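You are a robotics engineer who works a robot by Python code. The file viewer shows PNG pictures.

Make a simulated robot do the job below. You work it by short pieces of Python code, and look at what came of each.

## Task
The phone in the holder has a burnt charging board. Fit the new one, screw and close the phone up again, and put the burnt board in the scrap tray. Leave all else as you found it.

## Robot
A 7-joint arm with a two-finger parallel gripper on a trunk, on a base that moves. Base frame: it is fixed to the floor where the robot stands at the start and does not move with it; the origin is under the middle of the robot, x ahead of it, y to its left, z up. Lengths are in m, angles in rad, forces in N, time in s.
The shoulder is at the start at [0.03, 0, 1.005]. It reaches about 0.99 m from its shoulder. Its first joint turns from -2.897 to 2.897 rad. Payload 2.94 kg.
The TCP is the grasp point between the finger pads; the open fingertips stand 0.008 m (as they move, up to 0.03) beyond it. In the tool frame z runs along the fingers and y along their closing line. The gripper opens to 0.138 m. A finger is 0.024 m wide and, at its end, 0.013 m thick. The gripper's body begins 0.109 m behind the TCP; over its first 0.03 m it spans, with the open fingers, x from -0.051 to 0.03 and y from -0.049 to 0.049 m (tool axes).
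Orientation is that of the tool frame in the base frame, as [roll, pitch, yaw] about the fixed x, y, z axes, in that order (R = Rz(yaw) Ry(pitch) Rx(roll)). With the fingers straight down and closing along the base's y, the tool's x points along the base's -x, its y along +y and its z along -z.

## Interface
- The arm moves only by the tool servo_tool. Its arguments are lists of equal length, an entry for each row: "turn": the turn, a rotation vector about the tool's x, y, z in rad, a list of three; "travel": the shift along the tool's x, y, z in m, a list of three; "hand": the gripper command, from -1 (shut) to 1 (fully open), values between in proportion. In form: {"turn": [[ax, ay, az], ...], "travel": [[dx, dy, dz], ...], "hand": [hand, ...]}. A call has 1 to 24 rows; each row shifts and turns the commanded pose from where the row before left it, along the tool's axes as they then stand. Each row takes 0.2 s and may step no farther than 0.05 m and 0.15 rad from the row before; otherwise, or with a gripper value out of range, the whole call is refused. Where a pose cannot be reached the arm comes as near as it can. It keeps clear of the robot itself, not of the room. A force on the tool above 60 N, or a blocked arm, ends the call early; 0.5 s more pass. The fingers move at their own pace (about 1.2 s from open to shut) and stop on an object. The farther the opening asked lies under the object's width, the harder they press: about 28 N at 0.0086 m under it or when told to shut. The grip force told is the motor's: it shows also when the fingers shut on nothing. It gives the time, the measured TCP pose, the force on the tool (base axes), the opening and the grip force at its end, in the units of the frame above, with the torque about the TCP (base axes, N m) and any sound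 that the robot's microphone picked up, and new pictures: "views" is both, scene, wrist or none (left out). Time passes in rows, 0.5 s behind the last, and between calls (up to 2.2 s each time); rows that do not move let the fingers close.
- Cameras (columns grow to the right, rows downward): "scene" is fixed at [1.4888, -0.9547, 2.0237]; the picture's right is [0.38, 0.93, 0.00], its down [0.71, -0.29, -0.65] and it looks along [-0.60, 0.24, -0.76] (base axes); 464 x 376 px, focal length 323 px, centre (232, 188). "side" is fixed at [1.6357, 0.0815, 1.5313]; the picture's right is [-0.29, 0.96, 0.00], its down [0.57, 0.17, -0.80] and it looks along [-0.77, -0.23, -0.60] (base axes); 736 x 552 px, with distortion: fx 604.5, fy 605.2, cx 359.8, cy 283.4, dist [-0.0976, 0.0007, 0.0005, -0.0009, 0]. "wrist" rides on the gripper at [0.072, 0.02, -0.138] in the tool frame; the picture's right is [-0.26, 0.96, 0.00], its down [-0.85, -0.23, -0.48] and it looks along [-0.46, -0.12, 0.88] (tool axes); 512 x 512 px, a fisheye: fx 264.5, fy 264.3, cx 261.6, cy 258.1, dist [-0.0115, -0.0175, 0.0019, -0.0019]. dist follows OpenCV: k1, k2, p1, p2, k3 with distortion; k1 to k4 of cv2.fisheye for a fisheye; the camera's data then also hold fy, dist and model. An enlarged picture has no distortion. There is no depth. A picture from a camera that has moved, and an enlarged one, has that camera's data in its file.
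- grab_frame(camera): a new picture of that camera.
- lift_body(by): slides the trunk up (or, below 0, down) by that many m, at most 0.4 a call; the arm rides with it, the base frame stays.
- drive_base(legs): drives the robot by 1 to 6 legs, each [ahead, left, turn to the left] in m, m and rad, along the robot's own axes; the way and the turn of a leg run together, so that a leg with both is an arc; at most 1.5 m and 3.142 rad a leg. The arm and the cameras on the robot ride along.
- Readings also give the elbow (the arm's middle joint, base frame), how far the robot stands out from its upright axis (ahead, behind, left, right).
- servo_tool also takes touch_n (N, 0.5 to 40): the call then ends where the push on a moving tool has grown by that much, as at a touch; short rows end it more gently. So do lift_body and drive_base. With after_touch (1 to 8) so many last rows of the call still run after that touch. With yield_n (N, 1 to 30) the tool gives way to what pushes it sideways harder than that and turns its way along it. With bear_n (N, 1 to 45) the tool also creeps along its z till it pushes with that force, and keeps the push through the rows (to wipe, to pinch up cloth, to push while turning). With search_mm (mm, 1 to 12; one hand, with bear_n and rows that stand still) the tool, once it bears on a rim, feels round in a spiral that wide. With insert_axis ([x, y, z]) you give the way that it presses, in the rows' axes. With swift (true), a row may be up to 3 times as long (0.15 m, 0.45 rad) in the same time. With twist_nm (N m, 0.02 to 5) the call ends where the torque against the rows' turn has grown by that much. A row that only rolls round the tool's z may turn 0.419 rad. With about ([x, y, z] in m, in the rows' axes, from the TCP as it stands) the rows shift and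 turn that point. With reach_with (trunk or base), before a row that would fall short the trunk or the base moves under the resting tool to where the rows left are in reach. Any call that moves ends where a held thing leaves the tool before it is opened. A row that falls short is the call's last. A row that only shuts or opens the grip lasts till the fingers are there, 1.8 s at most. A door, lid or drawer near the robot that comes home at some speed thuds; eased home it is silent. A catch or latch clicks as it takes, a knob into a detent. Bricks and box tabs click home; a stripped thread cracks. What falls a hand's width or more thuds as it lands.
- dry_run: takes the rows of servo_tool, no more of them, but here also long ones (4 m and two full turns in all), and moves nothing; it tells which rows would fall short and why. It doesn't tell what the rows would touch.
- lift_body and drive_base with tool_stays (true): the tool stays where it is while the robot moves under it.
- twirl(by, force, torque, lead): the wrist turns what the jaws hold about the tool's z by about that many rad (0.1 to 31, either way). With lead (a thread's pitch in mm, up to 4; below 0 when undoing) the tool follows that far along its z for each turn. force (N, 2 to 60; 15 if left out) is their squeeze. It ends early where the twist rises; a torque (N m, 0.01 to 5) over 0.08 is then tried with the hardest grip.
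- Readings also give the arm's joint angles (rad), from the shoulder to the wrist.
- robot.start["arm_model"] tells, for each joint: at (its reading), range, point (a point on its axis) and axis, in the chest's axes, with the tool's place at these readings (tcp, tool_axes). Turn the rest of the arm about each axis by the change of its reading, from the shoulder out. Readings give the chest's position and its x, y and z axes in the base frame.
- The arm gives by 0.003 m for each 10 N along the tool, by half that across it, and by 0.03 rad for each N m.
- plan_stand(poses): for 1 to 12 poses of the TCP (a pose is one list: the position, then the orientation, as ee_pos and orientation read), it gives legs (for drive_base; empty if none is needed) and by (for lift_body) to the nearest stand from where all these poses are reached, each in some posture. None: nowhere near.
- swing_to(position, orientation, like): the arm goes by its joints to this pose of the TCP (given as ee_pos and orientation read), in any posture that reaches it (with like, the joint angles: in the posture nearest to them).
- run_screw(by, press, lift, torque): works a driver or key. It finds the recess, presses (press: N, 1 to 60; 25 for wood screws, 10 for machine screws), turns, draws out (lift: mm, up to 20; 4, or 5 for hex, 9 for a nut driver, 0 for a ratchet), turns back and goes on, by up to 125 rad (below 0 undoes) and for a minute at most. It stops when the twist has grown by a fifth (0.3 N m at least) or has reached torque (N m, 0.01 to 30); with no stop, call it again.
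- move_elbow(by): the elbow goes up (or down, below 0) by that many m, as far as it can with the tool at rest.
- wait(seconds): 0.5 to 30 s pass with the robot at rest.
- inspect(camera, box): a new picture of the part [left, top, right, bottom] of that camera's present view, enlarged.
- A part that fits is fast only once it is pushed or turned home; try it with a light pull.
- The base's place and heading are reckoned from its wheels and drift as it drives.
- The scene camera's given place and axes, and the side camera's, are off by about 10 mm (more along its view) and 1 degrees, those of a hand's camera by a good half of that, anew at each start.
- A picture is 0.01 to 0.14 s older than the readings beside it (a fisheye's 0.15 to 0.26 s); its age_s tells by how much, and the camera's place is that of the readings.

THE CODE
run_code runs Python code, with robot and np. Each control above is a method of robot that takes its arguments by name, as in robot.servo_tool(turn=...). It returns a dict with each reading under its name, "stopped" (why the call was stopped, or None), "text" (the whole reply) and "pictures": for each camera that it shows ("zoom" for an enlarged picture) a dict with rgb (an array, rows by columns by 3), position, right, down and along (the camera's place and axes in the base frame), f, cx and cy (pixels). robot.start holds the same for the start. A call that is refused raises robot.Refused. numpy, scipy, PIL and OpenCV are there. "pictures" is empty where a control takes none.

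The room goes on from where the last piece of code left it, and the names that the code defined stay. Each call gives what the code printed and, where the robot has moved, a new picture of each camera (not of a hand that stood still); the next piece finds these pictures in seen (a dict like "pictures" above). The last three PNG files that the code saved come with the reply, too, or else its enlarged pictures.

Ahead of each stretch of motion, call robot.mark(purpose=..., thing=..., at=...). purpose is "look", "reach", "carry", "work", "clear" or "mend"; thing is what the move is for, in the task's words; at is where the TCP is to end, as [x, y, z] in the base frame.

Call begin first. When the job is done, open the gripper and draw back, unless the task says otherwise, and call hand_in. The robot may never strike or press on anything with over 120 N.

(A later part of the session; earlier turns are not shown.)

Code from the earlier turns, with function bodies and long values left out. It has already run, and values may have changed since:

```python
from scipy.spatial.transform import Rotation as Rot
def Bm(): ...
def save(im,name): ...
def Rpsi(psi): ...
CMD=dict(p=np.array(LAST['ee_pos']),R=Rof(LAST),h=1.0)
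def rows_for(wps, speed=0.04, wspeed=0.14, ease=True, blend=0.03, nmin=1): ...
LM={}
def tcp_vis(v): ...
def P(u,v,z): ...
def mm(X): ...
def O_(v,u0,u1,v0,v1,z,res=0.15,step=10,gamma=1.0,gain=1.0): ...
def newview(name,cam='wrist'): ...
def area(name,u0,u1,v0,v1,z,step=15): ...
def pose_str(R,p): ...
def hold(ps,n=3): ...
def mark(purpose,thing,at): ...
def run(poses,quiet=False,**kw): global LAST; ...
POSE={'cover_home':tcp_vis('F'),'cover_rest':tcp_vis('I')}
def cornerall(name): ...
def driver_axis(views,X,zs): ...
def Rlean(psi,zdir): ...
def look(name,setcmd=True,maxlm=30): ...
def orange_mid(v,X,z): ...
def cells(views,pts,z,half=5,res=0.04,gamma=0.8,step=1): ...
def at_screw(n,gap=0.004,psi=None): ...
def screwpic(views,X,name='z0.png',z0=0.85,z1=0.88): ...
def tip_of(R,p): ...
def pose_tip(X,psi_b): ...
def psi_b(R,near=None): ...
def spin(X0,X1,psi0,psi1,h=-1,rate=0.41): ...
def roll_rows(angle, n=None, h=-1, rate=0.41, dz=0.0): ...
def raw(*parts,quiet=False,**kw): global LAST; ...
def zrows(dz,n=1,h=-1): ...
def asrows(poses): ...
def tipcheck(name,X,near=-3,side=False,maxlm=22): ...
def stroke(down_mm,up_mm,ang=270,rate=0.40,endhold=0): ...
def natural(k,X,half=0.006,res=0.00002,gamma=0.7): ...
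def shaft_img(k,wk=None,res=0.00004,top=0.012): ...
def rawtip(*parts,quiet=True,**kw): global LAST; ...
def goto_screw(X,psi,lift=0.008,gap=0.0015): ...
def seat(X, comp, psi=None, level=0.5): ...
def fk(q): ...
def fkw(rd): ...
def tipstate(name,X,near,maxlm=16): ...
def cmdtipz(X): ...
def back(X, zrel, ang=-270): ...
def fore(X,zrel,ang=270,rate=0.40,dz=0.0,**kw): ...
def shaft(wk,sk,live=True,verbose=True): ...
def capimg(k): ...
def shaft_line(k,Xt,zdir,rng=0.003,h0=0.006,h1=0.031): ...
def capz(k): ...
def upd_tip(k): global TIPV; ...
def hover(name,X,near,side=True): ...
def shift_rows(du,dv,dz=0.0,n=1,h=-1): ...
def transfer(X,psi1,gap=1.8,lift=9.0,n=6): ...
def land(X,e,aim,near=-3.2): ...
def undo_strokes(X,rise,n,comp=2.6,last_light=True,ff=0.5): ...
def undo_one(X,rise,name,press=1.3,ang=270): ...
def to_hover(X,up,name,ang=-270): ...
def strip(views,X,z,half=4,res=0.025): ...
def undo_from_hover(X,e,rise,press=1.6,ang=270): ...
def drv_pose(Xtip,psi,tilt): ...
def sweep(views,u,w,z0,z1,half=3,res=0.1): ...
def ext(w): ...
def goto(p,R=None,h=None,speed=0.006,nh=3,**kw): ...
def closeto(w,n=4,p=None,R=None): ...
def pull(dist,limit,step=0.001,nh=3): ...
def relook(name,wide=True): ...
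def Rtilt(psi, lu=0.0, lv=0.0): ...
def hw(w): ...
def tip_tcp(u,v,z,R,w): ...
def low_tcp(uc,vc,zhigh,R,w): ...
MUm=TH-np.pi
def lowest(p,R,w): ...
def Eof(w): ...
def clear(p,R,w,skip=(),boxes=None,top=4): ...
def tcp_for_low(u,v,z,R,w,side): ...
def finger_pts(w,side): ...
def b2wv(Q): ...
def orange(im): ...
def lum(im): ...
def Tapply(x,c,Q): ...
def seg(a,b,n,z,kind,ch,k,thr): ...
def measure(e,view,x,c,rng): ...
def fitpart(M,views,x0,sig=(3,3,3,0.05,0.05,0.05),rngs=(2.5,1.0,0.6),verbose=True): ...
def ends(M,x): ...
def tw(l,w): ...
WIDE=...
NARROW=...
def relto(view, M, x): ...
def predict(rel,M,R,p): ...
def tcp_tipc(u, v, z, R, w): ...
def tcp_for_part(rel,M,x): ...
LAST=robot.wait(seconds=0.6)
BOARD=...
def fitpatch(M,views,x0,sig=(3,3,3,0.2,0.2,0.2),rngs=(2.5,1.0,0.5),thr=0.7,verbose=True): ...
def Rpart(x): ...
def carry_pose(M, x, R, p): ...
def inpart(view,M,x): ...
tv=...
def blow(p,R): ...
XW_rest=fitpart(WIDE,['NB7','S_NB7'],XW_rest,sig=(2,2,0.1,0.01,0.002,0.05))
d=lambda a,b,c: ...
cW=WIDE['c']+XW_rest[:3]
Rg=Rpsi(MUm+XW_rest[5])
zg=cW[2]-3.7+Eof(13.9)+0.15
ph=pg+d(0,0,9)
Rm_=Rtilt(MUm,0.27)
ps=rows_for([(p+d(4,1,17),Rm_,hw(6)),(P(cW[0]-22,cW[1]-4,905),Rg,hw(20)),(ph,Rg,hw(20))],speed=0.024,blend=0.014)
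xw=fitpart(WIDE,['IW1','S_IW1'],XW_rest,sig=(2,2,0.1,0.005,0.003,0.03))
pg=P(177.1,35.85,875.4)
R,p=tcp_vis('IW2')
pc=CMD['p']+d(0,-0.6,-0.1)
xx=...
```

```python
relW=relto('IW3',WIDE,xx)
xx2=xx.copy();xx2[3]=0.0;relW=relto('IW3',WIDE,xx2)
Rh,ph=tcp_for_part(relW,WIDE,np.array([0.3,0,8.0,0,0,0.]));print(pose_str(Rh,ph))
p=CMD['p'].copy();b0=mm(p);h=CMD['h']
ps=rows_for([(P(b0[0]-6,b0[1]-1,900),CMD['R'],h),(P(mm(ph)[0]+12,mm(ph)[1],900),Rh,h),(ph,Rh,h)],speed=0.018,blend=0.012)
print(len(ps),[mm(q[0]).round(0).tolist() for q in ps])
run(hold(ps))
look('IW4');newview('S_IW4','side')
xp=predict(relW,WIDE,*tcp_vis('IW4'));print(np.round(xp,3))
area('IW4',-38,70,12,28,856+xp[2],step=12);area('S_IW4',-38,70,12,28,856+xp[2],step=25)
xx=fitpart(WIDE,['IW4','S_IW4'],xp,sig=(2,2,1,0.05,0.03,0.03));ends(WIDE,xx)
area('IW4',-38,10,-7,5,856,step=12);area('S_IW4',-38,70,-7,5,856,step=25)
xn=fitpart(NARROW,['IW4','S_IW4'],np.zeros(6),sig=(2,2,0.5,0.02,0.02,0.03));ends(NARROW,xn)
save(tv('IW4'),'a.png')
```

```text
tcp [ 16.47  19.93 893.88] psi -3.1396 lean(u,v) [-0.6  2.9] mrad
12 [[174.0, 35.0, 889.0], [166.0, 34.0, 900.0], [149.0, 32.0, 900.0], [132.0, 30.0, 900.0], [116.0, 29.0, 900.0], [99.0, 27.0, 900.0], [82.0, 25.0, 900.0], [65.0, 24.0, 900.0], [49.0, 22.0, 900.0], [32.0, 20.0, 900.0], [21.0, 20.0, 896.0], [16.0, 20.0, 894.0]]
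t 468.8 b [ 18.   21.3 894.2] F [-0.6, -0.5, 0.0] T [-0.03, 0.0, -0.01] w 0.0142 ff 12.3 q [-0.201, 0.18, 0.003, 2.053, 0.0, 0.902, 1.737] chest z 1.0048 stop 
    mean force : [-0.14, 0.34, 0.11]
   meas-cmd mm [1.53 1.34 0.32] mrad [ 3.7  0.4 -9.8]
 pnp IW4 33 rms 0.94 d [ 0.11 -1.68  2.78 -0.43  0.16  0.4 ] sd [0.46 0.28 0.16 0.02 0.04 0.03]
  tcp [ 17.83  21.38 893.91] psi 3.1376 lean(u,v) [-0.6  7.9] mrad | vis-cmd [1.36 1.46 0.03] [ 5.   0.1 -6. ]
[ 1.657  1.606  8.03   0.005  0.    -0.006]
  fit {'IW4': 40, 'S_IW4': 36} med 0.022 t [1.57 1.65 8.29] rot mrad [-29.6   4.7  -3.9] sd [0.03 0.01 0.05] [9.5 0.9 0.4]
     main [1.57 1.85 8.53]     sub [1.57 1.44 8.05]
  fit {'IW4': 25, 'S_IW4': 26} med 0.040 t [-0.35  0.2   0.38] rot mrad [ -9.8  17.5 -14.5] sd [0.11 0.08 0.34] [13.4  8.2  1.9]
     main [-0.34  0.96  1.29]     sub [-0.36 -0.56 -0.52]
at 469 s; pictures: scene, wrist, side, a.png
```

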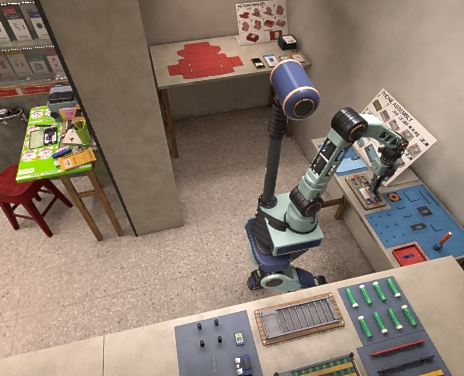

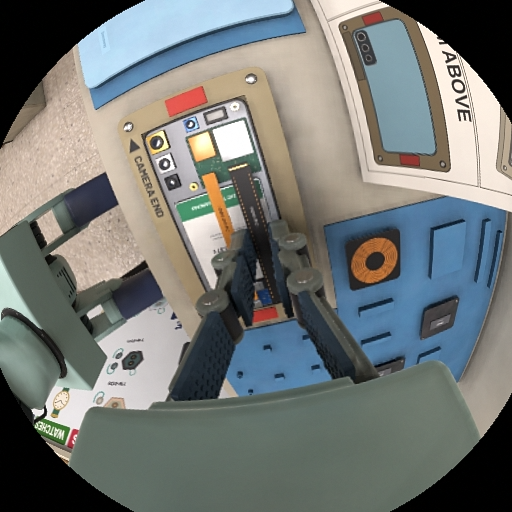

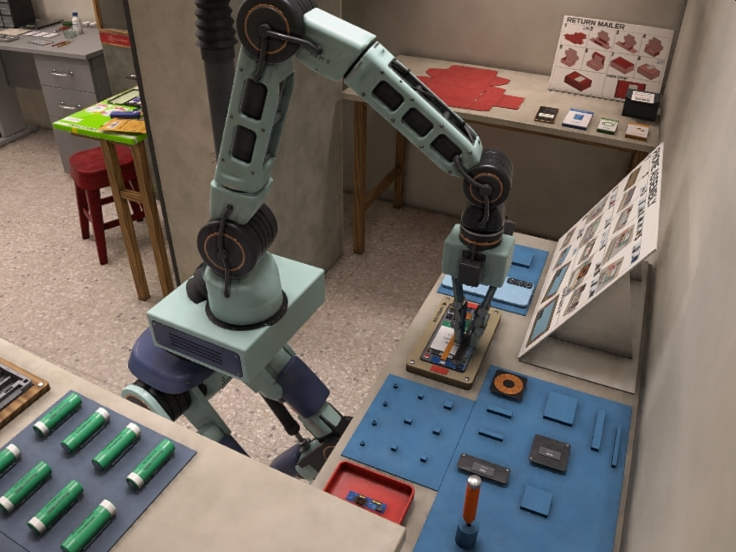

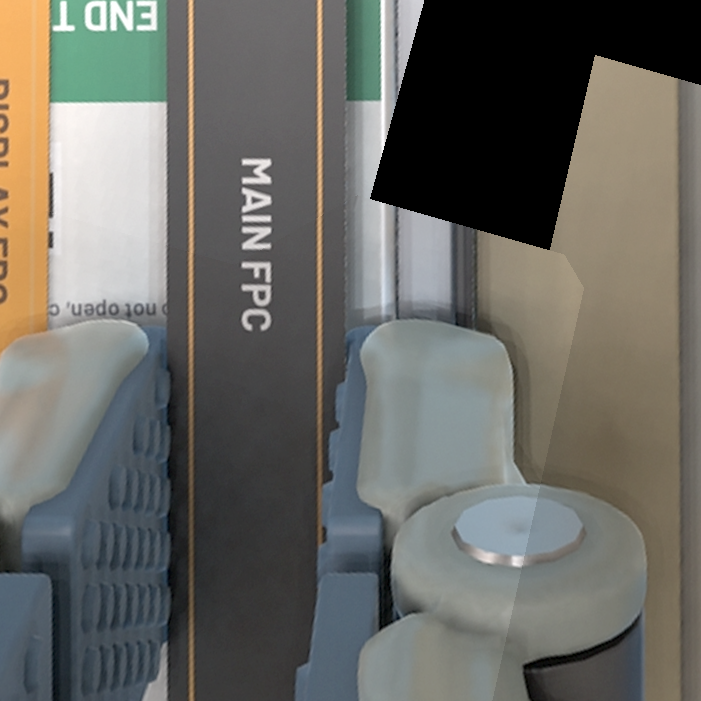

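```python
area('S_IW4',-42,-30,-8,6,856,step=12);area('S_IW4',62,74,-8,6,856,step=12)
rows=[]
for k in ('CO9','CW1','IW4','IW1','S_open3','S_IW4'):
    rows.append(np.hstack([np.array(O_(k,-43,-20,-9,7,855.95,res=0.05,step=5)),np.array(O_(k,52,75,-9,7,855.95,res=0.05,step=5))]))
save(np.vstack(rows[:3]),'a.png');save(np.vstack(rows[3:]),'b.png')
```

```text
at 469 s; pictures: a.png, b.png
```

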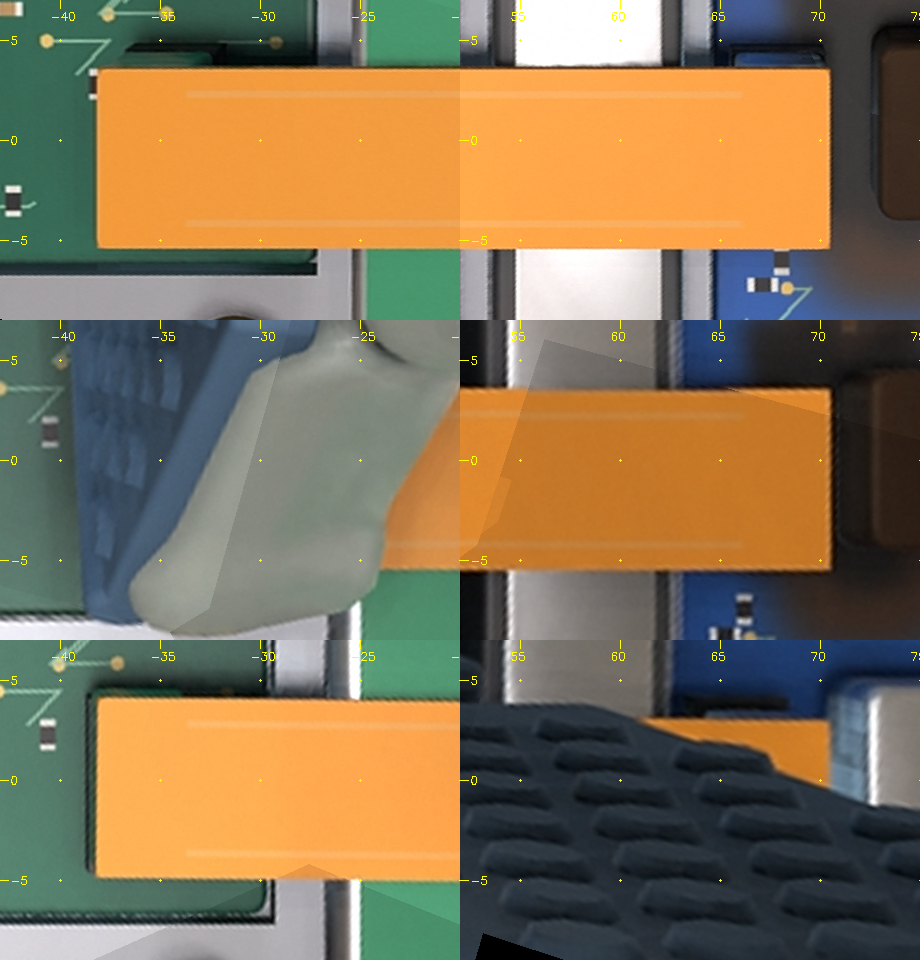

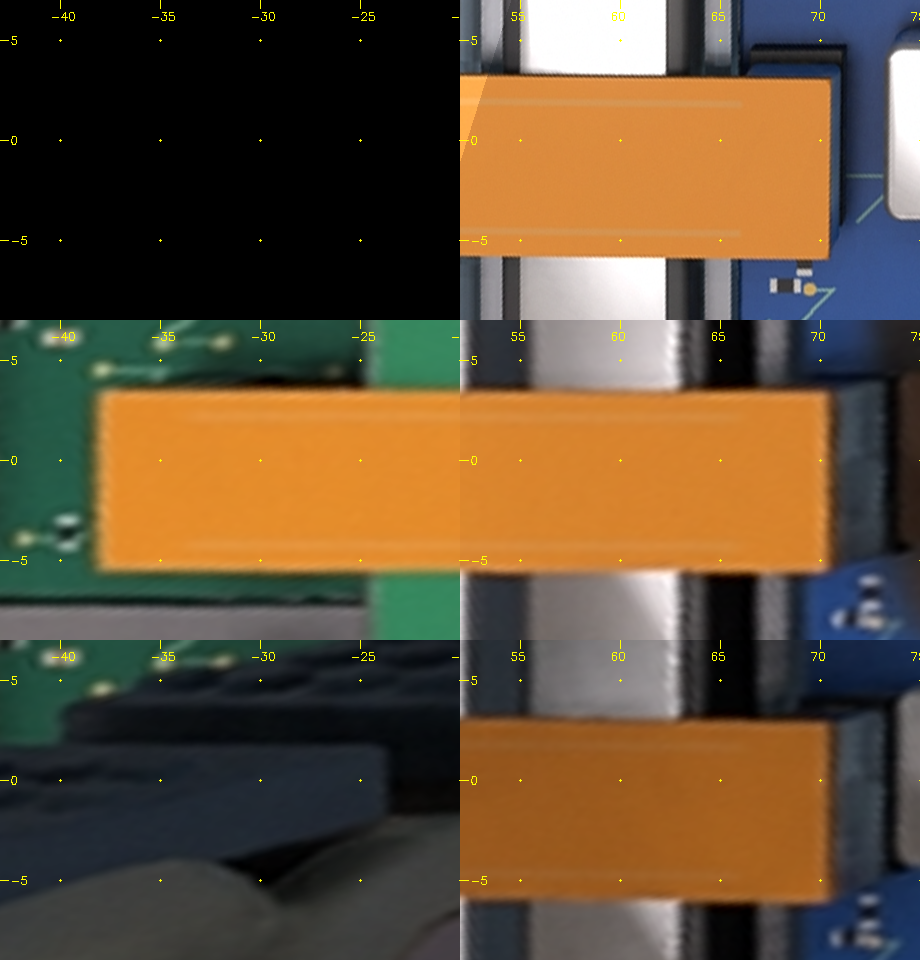

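```python
relW=relto('IW4',WIDE,xx)
R1=Rot.from_rotvec([0,0,0.004]).as_matrix()@CMD['R']
p1=CMD['p']+d(-1.6,-1.7,-2.9)
goto(p1,R1,speed=0.002,touch_n=3)
look('IW5',setcmd=False)
xp=predict(relW,WIDE,*tcp_vis('IW5'));print(np.round(xp,3));ends(WIDE,xp)
print(lowest(*tcp_vis('IW5')[::-1],14.2))
```

```text
t 470.4 b [ 15.   18.7 892.5] F [-0.6, 0.2, -0.3] T [0.0, 0.03, 0.0] w 0.0142 ff 12.0 q [-0.206, 0.178, 0.007, 2.061, -0.002, 0.895, 1.737] chest z 1.0048 stop 
    mean force : [-0.09, 0.32, 0.15]
   meas-cmd mm [-1.18 -0.98  1.49] mrad [-0.3  1.4  2.2]
 pnp IW5 29 rms 1.04 d [ 0.25 -2.3   2.83  0.18  0.13  0.  ] sd [0.62 0.32 0.18 0.02 0.05 0.04]
  tcp [ 15.48  18.82 891.9 ] psi -3.1371 lean(u,v) [-0.6  7.5] mrad | vis-cmd [-0.75 -0.86  0.89] [-0.4 -0.   4.5]
[-0.781 -0.93   6.278 -0.03   0.004  0.005]
     main [-0.78 -1.17  6.52]     sub [-0.78 -0.69  6.04]
858.0769507418112
at 470 s; pictures: scene, wrist, side, 3954_zoom.png, 3955_zoom.png, 3956_zoom.png
```

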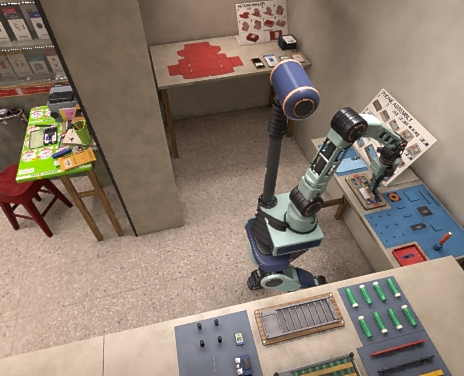

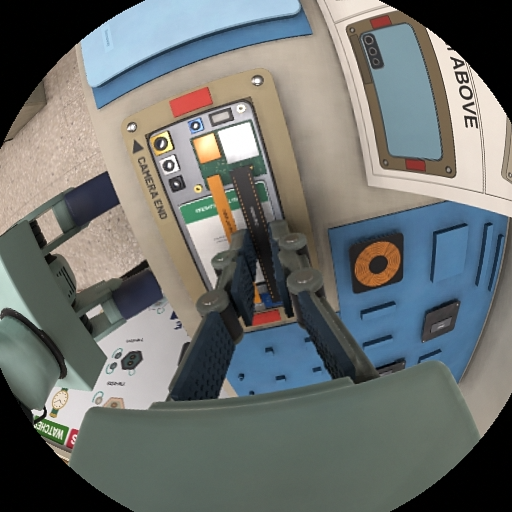

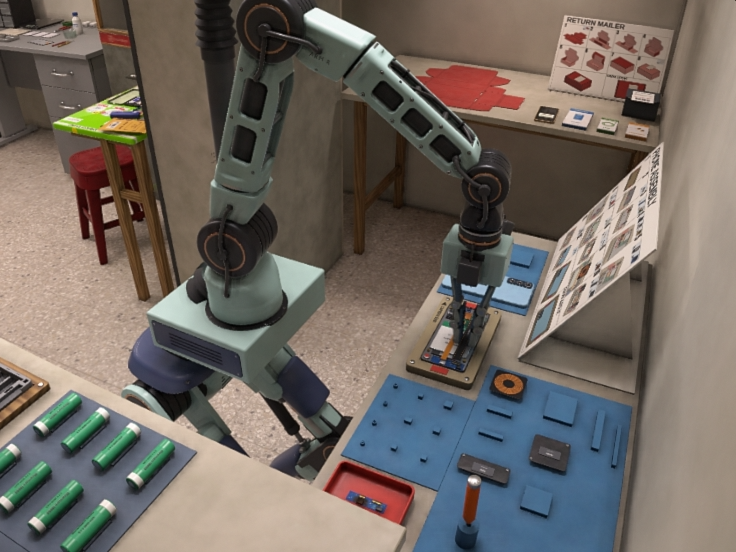

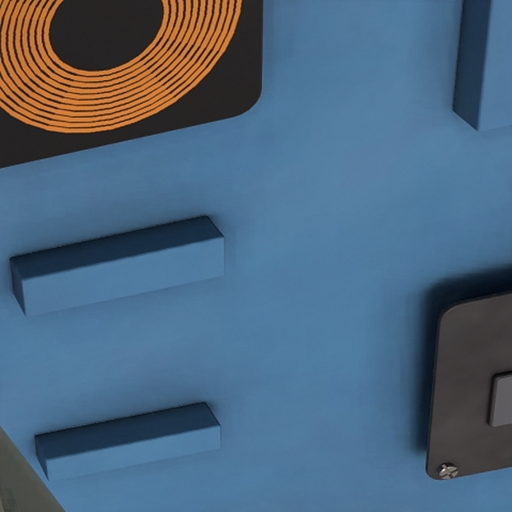

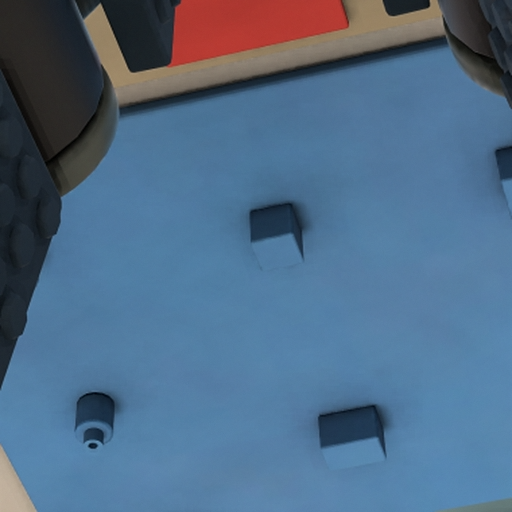

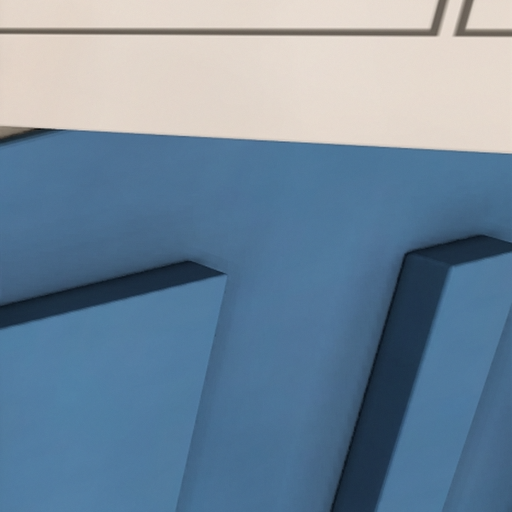

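```python
R1=Rot.from_rotvec([0,0,-0.003]).as_matrix()@CMD['R']
p1=CMD['p']+d(0.65,0.75,-1.3)
goto(p1,R1,speed=0.002,touch_n=3)
look('IW6',setcmd=False)
xp=predict(relW,WIDE,*tcp_vis('IW6'));print(np.round(xp,3));ends(WIDE,xp)
print(mm(tcp_vis('IW6')[1])[2]-34.25);save(tv('IW6'),'a.png')
```

```text
t 471.4 b [ 15.6  20.  890.5] F [-0.4, 0.3, -1.2] T [0.03, -0.04, 0.01] w 0.0142 ff 11.8 q [-0.204, 0.182, 0.005, 2.059, -0.002, 0.894, 1.735] chest z 1.0048 stop 
    mean force : [0.24, -0.05, -0.06]
   meas-cmd mm [-1.32 -0.44  0.79] mrad [-0.3  1.4  5.2]
 pnp IW6 30 rms 1.00 d [-0.22 -1.74  2.11 -0.35  0.11  0.53] sd [0.55 0.31 0.18 0.02 0.04 0.04]
  tcp [ 15.77  19.94 890.86] psi -3.1374 lean(u,v) [-0.4  7.5] mrad | vis-cmd [-1.11 -0.5   1.15] [-0.4 -0.2  7.2]
[-0.479  0.186  5.242 -0.03   0.004  0.004]
     main [-0.48 -0.04  5.47]     sub [-0.48  0.41  5.02]
856.61
at 471 s; pictures: scene, wrist, side, a.png
```

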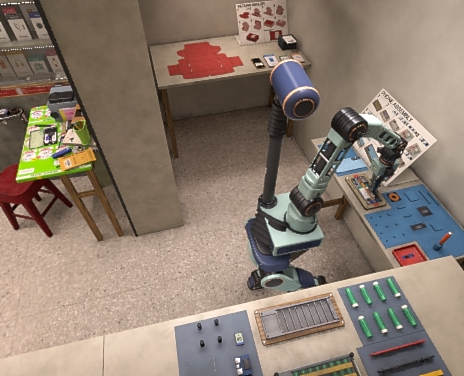

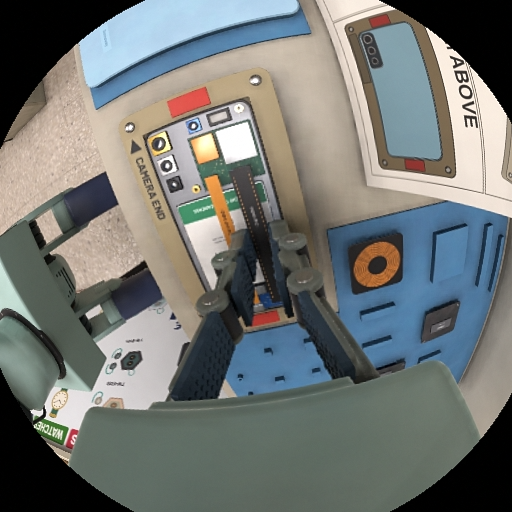

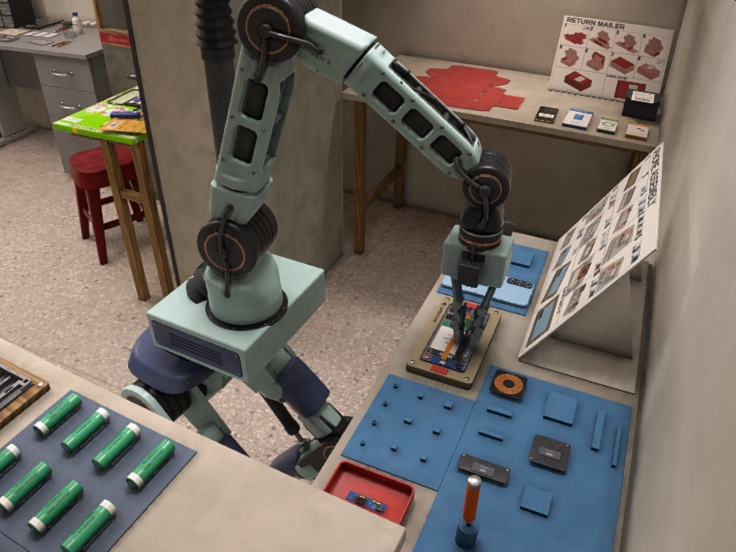

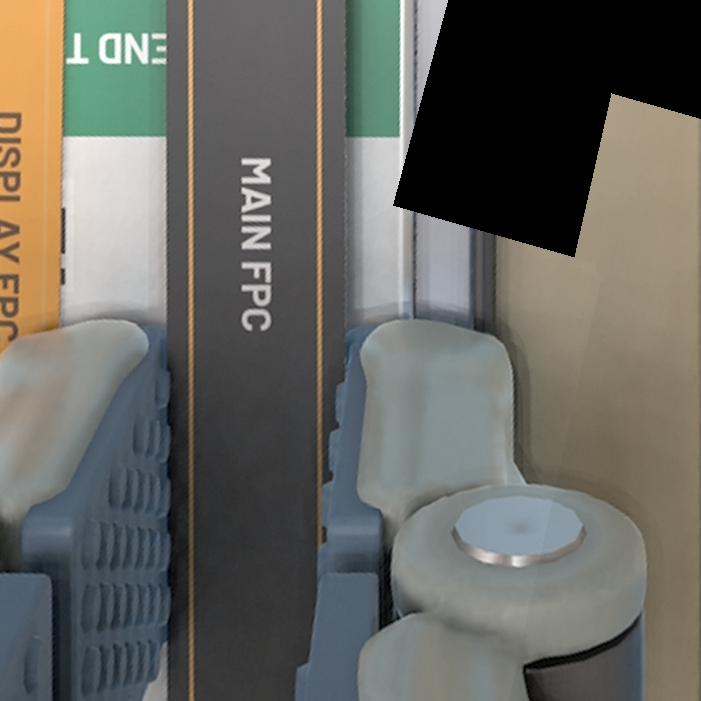

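```python
p0=CMD['p']+d(0.3,-0.1,-0.3);R1=CMD['R']
mark('clear','wide cable',p0+d(0,0,3.5))
run([(p0,R1,CMD['h'])]+[(p0,R1,hw(17.5))]*3+[(p0+d(0,0,1.8),R1,hw(17.5))]+[(p0+d(0,0,3.4),R1,hw(17.5))]*4)
look('IW7');newview('S_IW7','side')
area('IW7',-38,70,12,28,857,step=12);area('S_IW7',-38,70,12,28,857,step=25)
xx=fitpart(WIDE,['IW7','S_IW7'],np.array([0,0,1.4,0,0,0]),sig=(2,2,1,0.05,0.03,0.03));ends(WIDE,xx)
print(mm(CMD['p'])[2]-Eof(17.5)-0.15);save(tv('IW7'),'a.png')
```

```text
t 473.3 b [ 16.1  19.9 895.3] F [-0.6, -0.2, -1.0] T [-0.04, 0.03, -0.01] w 0.0171 ff 0.1 q [-0.206, 0.175, 0.003, 2.056, 0.0, 0.902, 1.744] chest z 1.0048 stop 
    mean force : [0.22, 0.02, 0.29]
   meas-cmd mm [-1.09 -0.47  2.49] mrad [ 0.7  1.4 -4.8]
 pnp IW7 31 rms 1.02 d [-0.32 -2.14  3.24  0.06  0.11 -0.53] sd [0.54 0.3  0.17 0.02 0.04 0.04]
  tcp [ 16.13  19.8  894.34] psi 3.1376 lean(u,v) [-0.2  8.1] mrad | vis-cmd [-1.05 -0.54  1.53] [ 0.2 -0.3 -1. ]
  fit {'IW7': 44, 'S_IW7': 38} med 0.017 t [-0.05  0.18  1.17] rot mrad [-59.6  -0.4   0.3] sd [0.03 0.01 0.05] [10.1  0.9  0.4]
     main [-0.05  0.16  1.15]     sub [-0.05  0.2   1.19]
859.7614415156831
at 473 s; pictures: scene, wrist, side, a.png
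```

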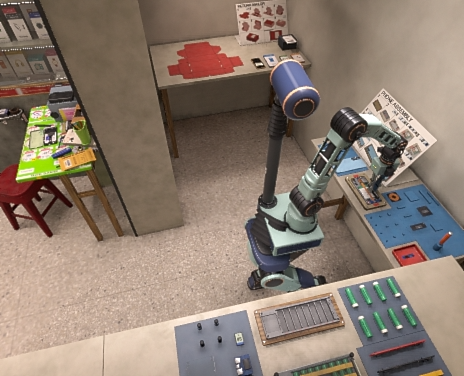

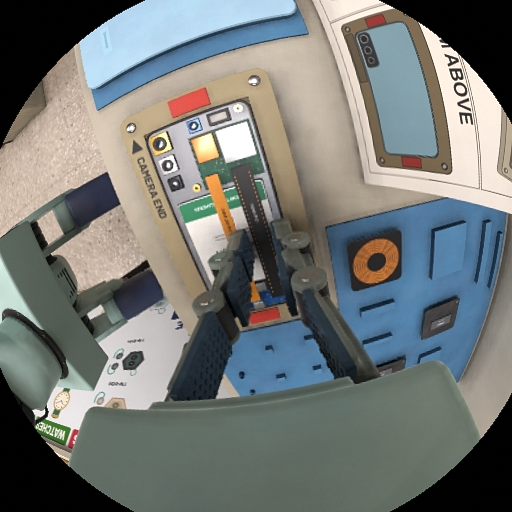

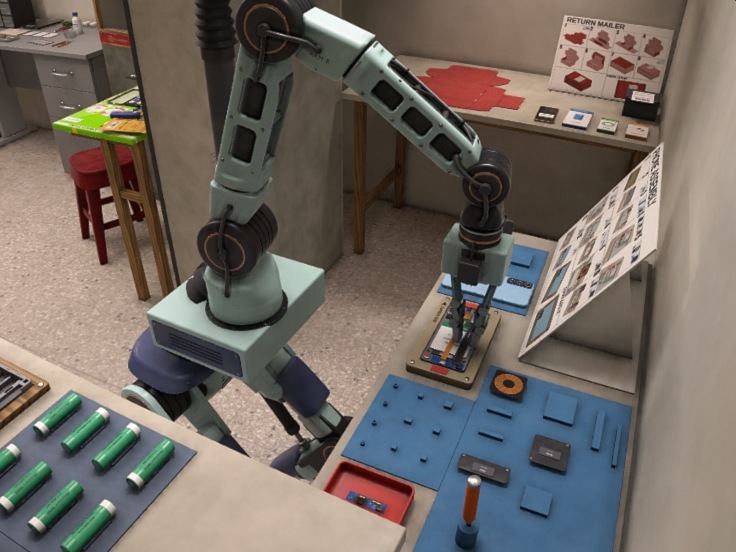

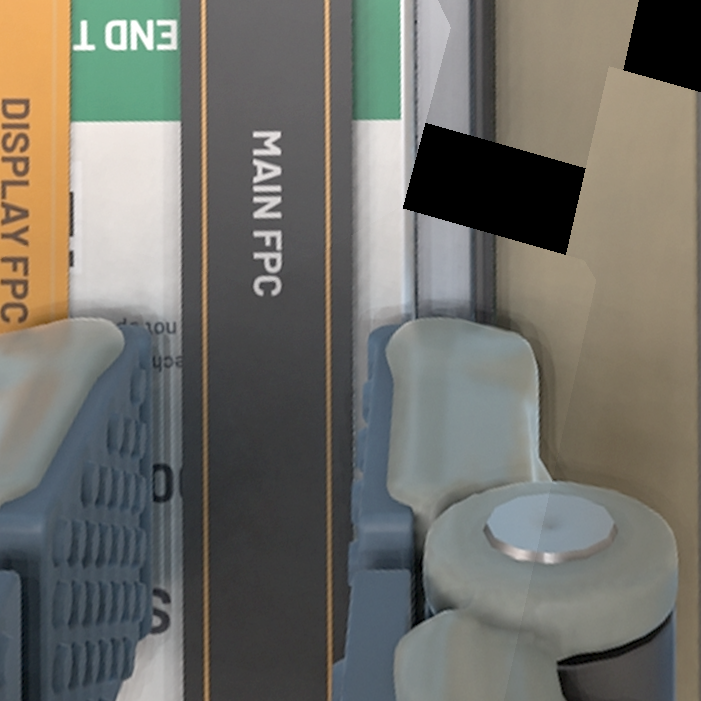

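```python
p0=CMD['p'].copy();R1=CMD['R']
mark('work','wide cable',p0+d(0,0,-4.5))
run([(p0+d(0,0,-0.4),R1,hw(10)),(p0+d(0,0,-1.0),R1,hw(4)),(p0+d(0,0,-1.6),R1,hw(4))]+[(p0+d(0,0,-z),R1,hw(4)) for z in np.arange(2.5,9.5,0.9)],touch_n=5.5)
look('IW8',setcmd=False);newview('S_IW8','side')
area('IW8',-38,70,12,28,856,step=12);area('S_IW8',-38,70,12,28,856,step=25)
xx=fitpart(WIDE,['IW8','S_IW8'],np.array([0,0,0.5,0,0,0]),sig=(2,2,1,0.05,0.03,0.03));ends(WIDE,xx)
print(mm(tcp_vis('IW8')[1])[2]-Eof(4)-0.15);save(tv('IW8'),'a.png')
```

```text
t 476.2 b [ 18.2  21.  888.3] F [0.5, 0.3, 0.4] T [-0.02, -0.01, 0.03] w 0.0038 ff 0.0 q [-0.206, 0.185, 0.003, 2.063, -0.003, 0.887, 1.744] chest z 1.0048 stop stopped in row 10: the force on the tool changed by as much as was asked; the commanded pose now lies on the r
    heard : snap
   meas-cmd mm [2.11 1.2  0.  ] mrad [-1.5 -0.3 -3.8]
 pnp IW8 32 rms 1.00 d [ 0.02 -0.41  3.4  -1.43 -0.44 -0.1 ] sd [0.48 0.29 0.17 0.02 0.04 0.04]
  tcp [ 16.73  19.52 888.49] psi 3.1375 lean(u,v) [1.  7.1] mrad | vis-cmd [ 0.59 -0.28  0.19] [-1.  -1.3 -0. ]
  fit {'IW8': 22, 'S_IW8': 25} med 0.014 t [-0.26  0.05  0.3 ] rot mrad [ 7.5 14.9 -0.6] sd [0.11 0.04 0.27] [10.8  7.4  1.1]
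     main [-0.25  0.08  1.08]     sub [-0.26  0.03 -0.47]
855.4565230259255
at 476 s; pictures: scene, wrist, side, a.png
```

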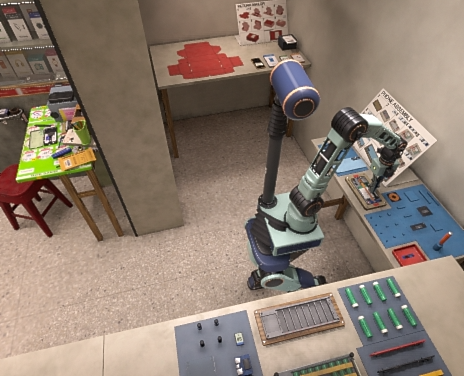

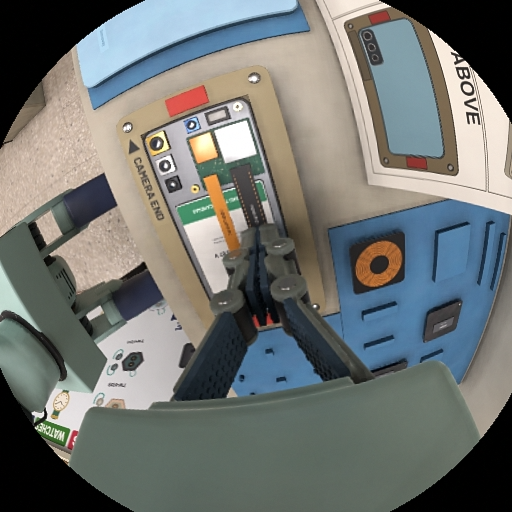

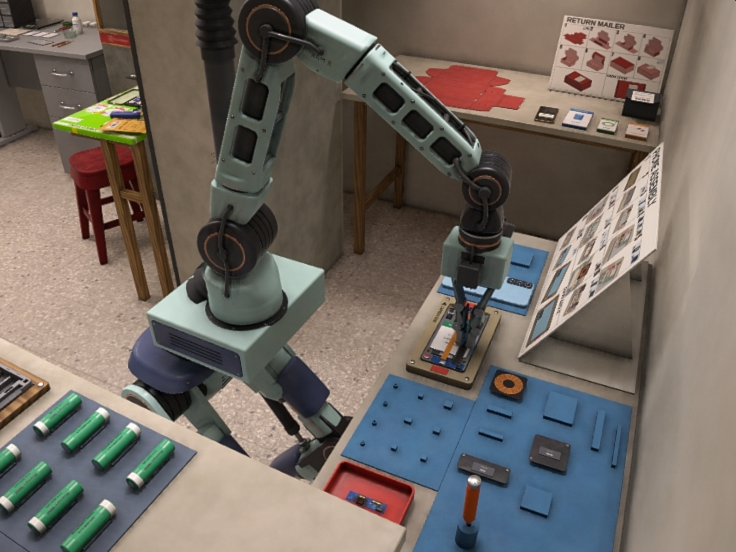

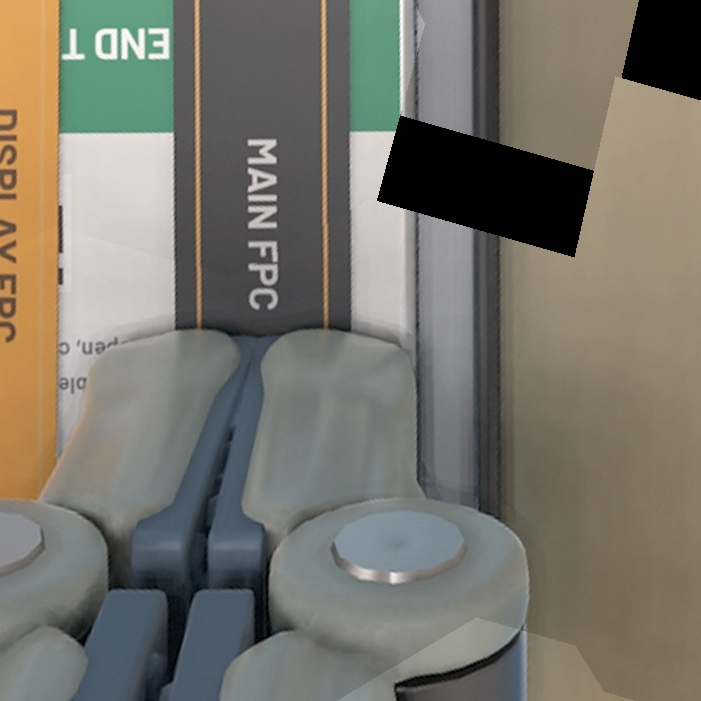

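```python
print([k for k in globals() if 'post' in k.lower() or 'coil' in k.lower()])
for n,l in LM.items():
    if not n.startswith('k_'): print(n,mm(l['X']),l.get('off',''),end=' | ')
print()
print({k:(pose_str(v['R'],v['p']) if isinstance(v,dict) and 'R' in v else v) for k,v in POSE.items()})
area('IW8',42,98,80,138,845,step=14)
save(np.array(O_('IW8',30,110,70,150,845.3,res=0.1,step=10,gamma=0.7)),'a.png')
save(np.array(O_('Z1',-25,55,-30,45,857.05,res=0.1,step=10,gamma=0.7)),'b.png')
```

```text
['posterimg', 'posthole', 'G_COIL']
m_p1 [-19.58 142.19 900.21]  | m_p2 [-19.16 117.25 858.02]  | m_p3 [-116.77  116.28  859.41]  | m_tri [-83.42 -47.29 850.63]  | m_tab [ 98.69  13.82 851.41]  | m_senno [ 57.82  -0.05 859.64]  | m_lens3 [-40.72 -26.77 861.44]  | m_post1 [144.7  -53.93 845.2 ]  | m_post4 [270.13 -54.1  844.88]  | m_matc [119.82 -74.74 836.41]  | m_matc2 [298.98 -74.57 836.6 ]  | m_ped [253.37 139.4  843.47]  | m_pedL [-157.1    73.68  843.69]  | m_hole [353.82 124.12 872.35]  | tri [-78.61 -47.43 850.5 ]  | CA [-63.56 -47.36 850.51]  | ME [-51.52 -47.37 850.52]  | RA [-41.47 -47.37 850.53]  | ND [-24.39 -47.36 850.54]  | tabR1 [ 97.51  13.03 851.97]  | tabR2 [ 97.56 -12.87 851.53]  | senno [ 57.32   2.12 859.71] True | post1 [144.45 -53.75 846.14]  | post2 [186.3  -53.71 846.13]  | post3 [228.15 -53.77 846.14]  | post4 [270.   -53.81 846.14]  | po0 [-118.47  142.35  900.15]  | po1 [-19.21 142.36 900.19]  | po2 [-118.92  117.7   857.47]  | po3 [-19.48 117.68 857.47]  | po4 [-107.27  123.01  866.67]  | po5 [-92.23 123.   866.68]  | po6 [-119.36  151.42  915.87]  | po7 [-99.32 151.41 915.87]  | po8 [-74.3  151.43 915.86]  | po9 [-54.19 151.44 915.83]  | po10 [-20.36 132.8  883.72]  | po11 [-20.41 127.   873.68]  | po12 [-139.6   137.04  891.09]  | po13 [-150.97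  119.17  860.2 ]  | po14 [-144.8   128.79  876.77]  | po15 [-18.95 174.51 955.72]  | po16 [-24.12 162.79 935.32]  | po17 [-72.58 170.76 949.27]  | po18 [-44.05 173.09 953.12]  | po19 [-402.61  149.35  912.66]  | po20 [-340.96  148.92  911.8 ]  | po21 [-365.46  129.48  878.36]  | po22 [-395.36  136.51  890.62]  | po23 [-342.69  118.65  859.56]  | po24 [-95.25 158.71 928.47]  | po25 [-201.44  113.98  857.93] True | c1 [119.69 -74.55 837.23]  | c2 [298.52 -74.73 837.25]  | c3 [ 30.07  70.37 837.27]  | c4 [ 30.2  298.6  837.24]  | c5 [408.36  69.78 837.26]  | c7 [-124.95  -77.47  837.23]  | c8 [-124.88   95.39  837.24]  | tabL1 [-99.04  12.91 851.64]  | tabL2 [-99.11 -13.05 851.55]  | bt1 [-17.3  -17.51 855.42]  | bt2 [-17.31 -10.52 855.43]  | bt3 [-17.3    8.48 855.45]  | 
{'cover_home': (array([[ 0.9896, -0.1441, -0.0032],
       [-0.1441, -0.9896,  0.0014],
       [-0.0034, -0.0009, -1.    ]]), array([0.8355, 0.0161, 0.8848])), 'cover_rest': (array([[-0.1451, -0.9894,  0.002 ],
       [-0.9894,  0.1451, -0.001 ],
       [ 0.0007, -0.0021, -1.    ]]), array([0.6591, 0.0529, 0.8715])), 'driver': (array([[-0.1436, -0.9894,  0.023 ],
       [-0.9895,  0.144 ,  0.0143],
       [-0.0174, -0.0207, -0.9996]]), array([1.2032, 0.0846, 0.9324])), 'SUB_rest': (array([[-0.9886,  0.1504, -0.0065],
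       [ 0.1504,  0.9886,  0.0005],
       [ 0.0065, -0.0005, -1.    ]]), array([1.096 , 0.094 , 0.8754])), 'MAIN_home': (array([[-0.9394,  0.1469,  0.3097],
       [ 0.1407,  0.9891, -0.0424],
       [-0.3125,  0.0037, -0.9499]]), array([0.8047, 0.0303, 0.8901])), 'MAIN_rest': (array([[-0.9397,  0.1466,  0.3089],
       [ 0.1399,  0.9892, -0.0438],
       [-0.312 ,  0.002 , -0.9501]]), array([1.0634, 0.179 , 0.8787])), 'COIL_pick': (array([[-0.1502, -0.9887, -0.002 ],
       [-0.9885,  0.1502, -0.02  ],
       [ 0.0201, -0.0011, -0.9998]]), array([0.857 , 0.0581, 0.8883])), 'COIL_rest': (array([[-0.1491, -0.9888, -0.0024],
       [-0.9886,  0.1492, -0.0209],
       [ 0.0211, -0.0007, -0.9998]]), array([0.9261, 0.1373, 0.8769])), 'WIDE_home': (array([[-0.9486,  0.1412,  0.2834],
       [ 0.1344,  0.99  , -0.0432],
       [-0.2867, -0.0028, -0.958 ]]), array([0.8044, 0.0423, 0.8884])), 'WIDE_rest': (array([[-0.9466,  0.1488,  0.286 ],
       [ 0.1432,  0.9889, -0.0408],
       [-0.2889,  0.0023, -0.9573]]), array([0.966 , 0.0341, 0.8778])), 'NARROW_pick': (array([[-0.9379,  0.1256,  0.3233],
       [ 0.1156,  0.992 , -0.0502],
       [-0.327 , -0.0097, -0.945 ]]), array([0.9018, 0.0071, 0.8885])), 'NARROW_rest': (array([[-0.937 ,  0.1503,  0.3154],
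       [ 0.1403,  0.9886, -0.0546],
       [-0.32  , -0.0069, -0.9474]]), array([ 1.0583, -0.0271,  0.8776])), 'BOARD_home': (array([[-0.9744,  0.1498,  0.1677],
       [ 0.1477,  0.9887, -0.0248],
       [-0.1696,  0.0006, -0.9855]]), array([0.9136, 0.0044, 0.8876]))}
at 476 s; pictures: a.png, b.png
```

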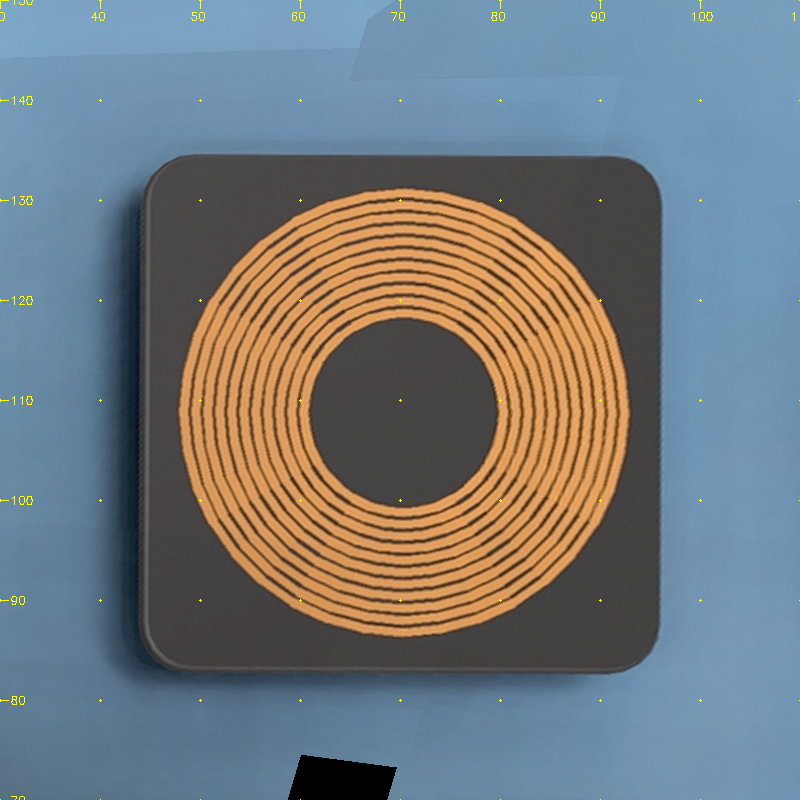

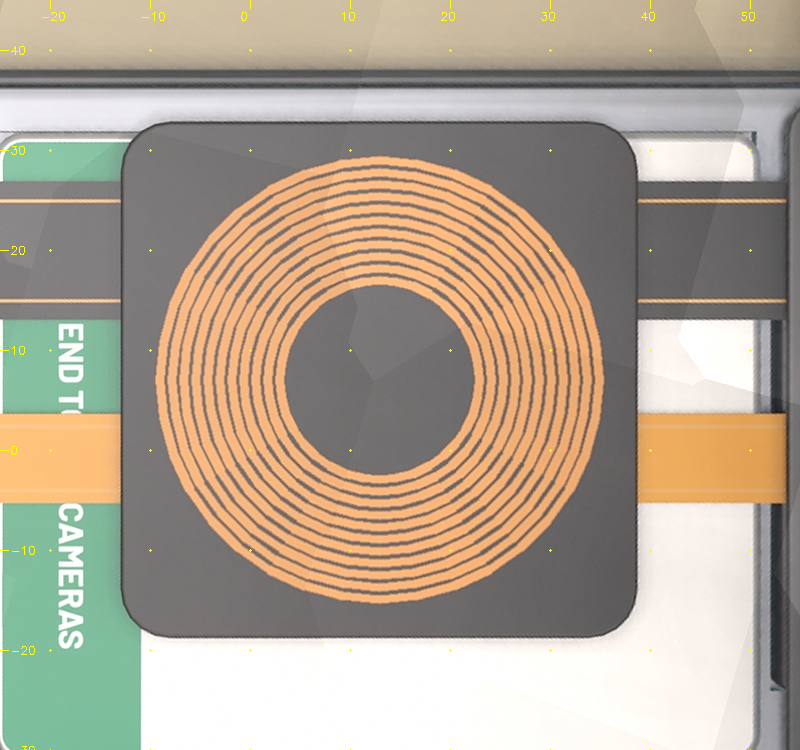

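```python
print({(str(e['kind']),getattr(e['ch'],'__name__',e['ch']),e['thr']) for e in NARROW['e']+WIDE['e']})
print(BOARD.keys(), {k:type(v) for k,v in BOARD.items()})
save(np.array(O_('Z1',48,86,-40,40,857.1,res=0.08,step=10,gamma=0.6)),'a.png')
save(np.array(O_('MA1',-86,-24,-22,40,857.1,res=0.07,step=10,gamma=0.6)),'b.png')
```

```text
{('step', 'orange', 0.1), ('ridge', 'orange', 0.04), ('step', 'orange', 0.04)}
dict_keys(['c', 'ref', 'pts', 'f']) {'c': <class 'numpy.ndarray'>, 'ref': <class 'str'>, 'pts': <class 'dict'>, 'f': <class 'list'>}
at 476 s; pictures: a.png, b.png
```

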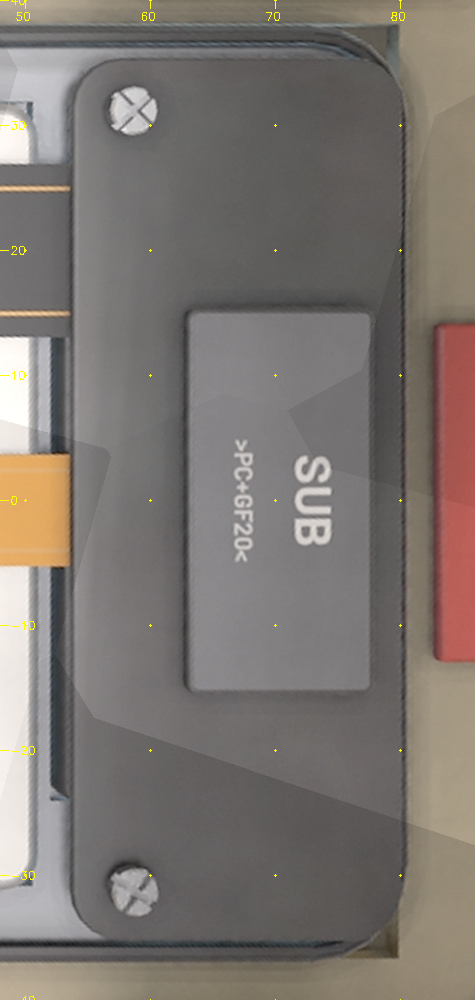

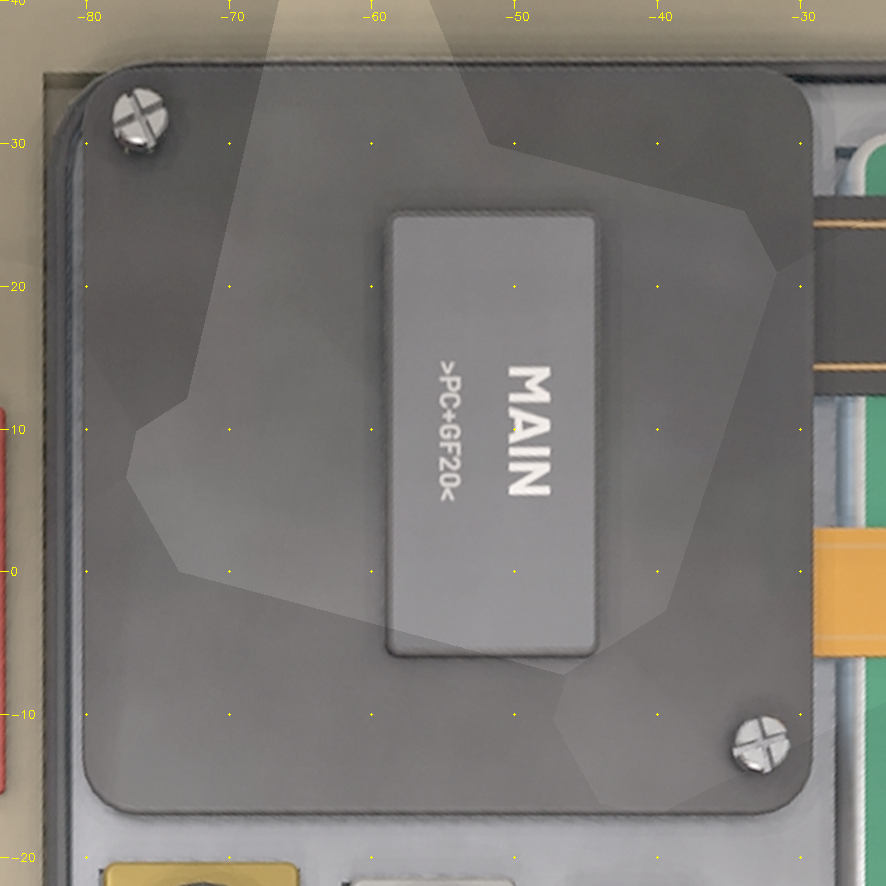

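```python
cc=np.array([12.9,7.05,857.05]);hs=25.75
COILQ=dict(c=cc,pts={'c':list(cc)},e=
 seg((cc[0]-19,cc[1]+hs),(cc[0]+19,cc[1]+hs),(0,1),857.05,'any',lum,6,0.05)+seg((cc[0]-19,cc[1]-hs),(cc[0]+19,cc[1]-hs),(0,-1),857.05,'any',lum,6,0.05)+
 seg((cc[0]-hs,cc[1]-19),(cc[0]-hs,cc[1]+19),(-1,0),857.05,'any',lum,6,0.05)+seg((cc[0]+hs,cc[1]-19),(cc[0]+hs,cc[1]+19),(1,0),857.05,'any',lum,6,0.05))
def ring(r,sgn,n):
    out=[]
    for a in np.arange(n)*2*np.pi/n:
        e=np.array([np.cos(a),np.sin(a),0]);out.append(dict(q=cc+r*e,n=sgn*e,kind='step',ch=orange,thr=0.08,tw=0.5))
    return out
COILR=dict(c=cc,pts={'c':list(cc)},e=ring(22.35,1,24)+ring(9.5,-1,12))
def fitcoil(views,x0,sig=(3,3,0.3,0.02,0.02,0.05)):
    a=fitpart(COILQ,views,x0,sig=sig,rngs=(2.5,1.0))
    x1=a.copy();x1[2:5]=np.array(x0)[2:5]
    s=np.array(sig,float);s[5]=1e-4
    return fitpart(COILR,views,x1,sig=s,rngs=(0.55,0.4))
for ks in (['Z1'],['MA1'],['Z1','MA1','CO1']):
    try: fitcoil(ks,np.zeros(6))
    except Exception as e: print(e)
newview('S_IW8b','side');area('S_IW8b',42,98,80,138,845,step=25)
xc=fitcoil(['IW8','S_IW8b'],np.array([57.4,101.7,-11.75,0,0,0]))
print(cc+xc[:3],Eof(52),Eof(57))
```

```text
fit {'Z1': 24} med 0.009 t [-0.13  0.05  0.57] rot mrad [ 4.4 -7.   0.3] sd [0.03 0.03 0.14] [8.2 7.  1.2]
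  fit {'Z1': 36} med 0.058 t [-0.01 -0.01  0.23] rot mrad [ 5.8 -9.   0.3] sd [0.03 0.03 0.16] [10.8 10.8  0.1]
  fit {'MA1': 17} med 0.030 t [-0.65  0.14  0.44] rot mrad [71.8 19.5 13.8] sd [0.12 0.1  0.25] [4.7 2.9 1.7]
  fit {'MA1': 25} med 0.068 t [-0.09 -0.05  0.12] rot mrad [  3.8 -10.4  13.8] sd [0.12 0.12 0.27] [4.2 3.5 0.1]
  fit {'Z1': 24, 'MA1': 14, 'CO1': 14} med 0.071 t [-0.12 -0.16  0.15] rot mrad [25.3 -9.7  1.4] sd [0.02 0.02 0.05] [2.1 3.2 1.2]
  fit {'Z1': 36, 'MA1': 25, 'CO1': 26} med 0.087 t [-0.01 -0.02  0.03] rot mrad [  4.4 -11.8   1.4] sd [0.02 0.02 0.04] [2.  2.5 0.1]
  fit {'IW8': 24, 'S_IW8b': 24} med 0.032 t [ 57.28 101.65 -11.65] rot mrad [-0.1 -0.1 -5.4] sd [0.03 0.03 0.03] [1.7 1.2 1.2]
  fit {'IW8': 26, 'S_IW8b': 27} med 0.097 t [ 57.32 101.86 -11.93] rot mrad [12.4 -1.3 -5.4] sd [0.03 0.03 0.03] [2.5 2.2 0.1]
[ 70.2224 108.9071 845.1235] 34.80779391525661 34.53862916787696
at 476 s; pictures: 4039_zoom.png, 4040_zoom.png
```

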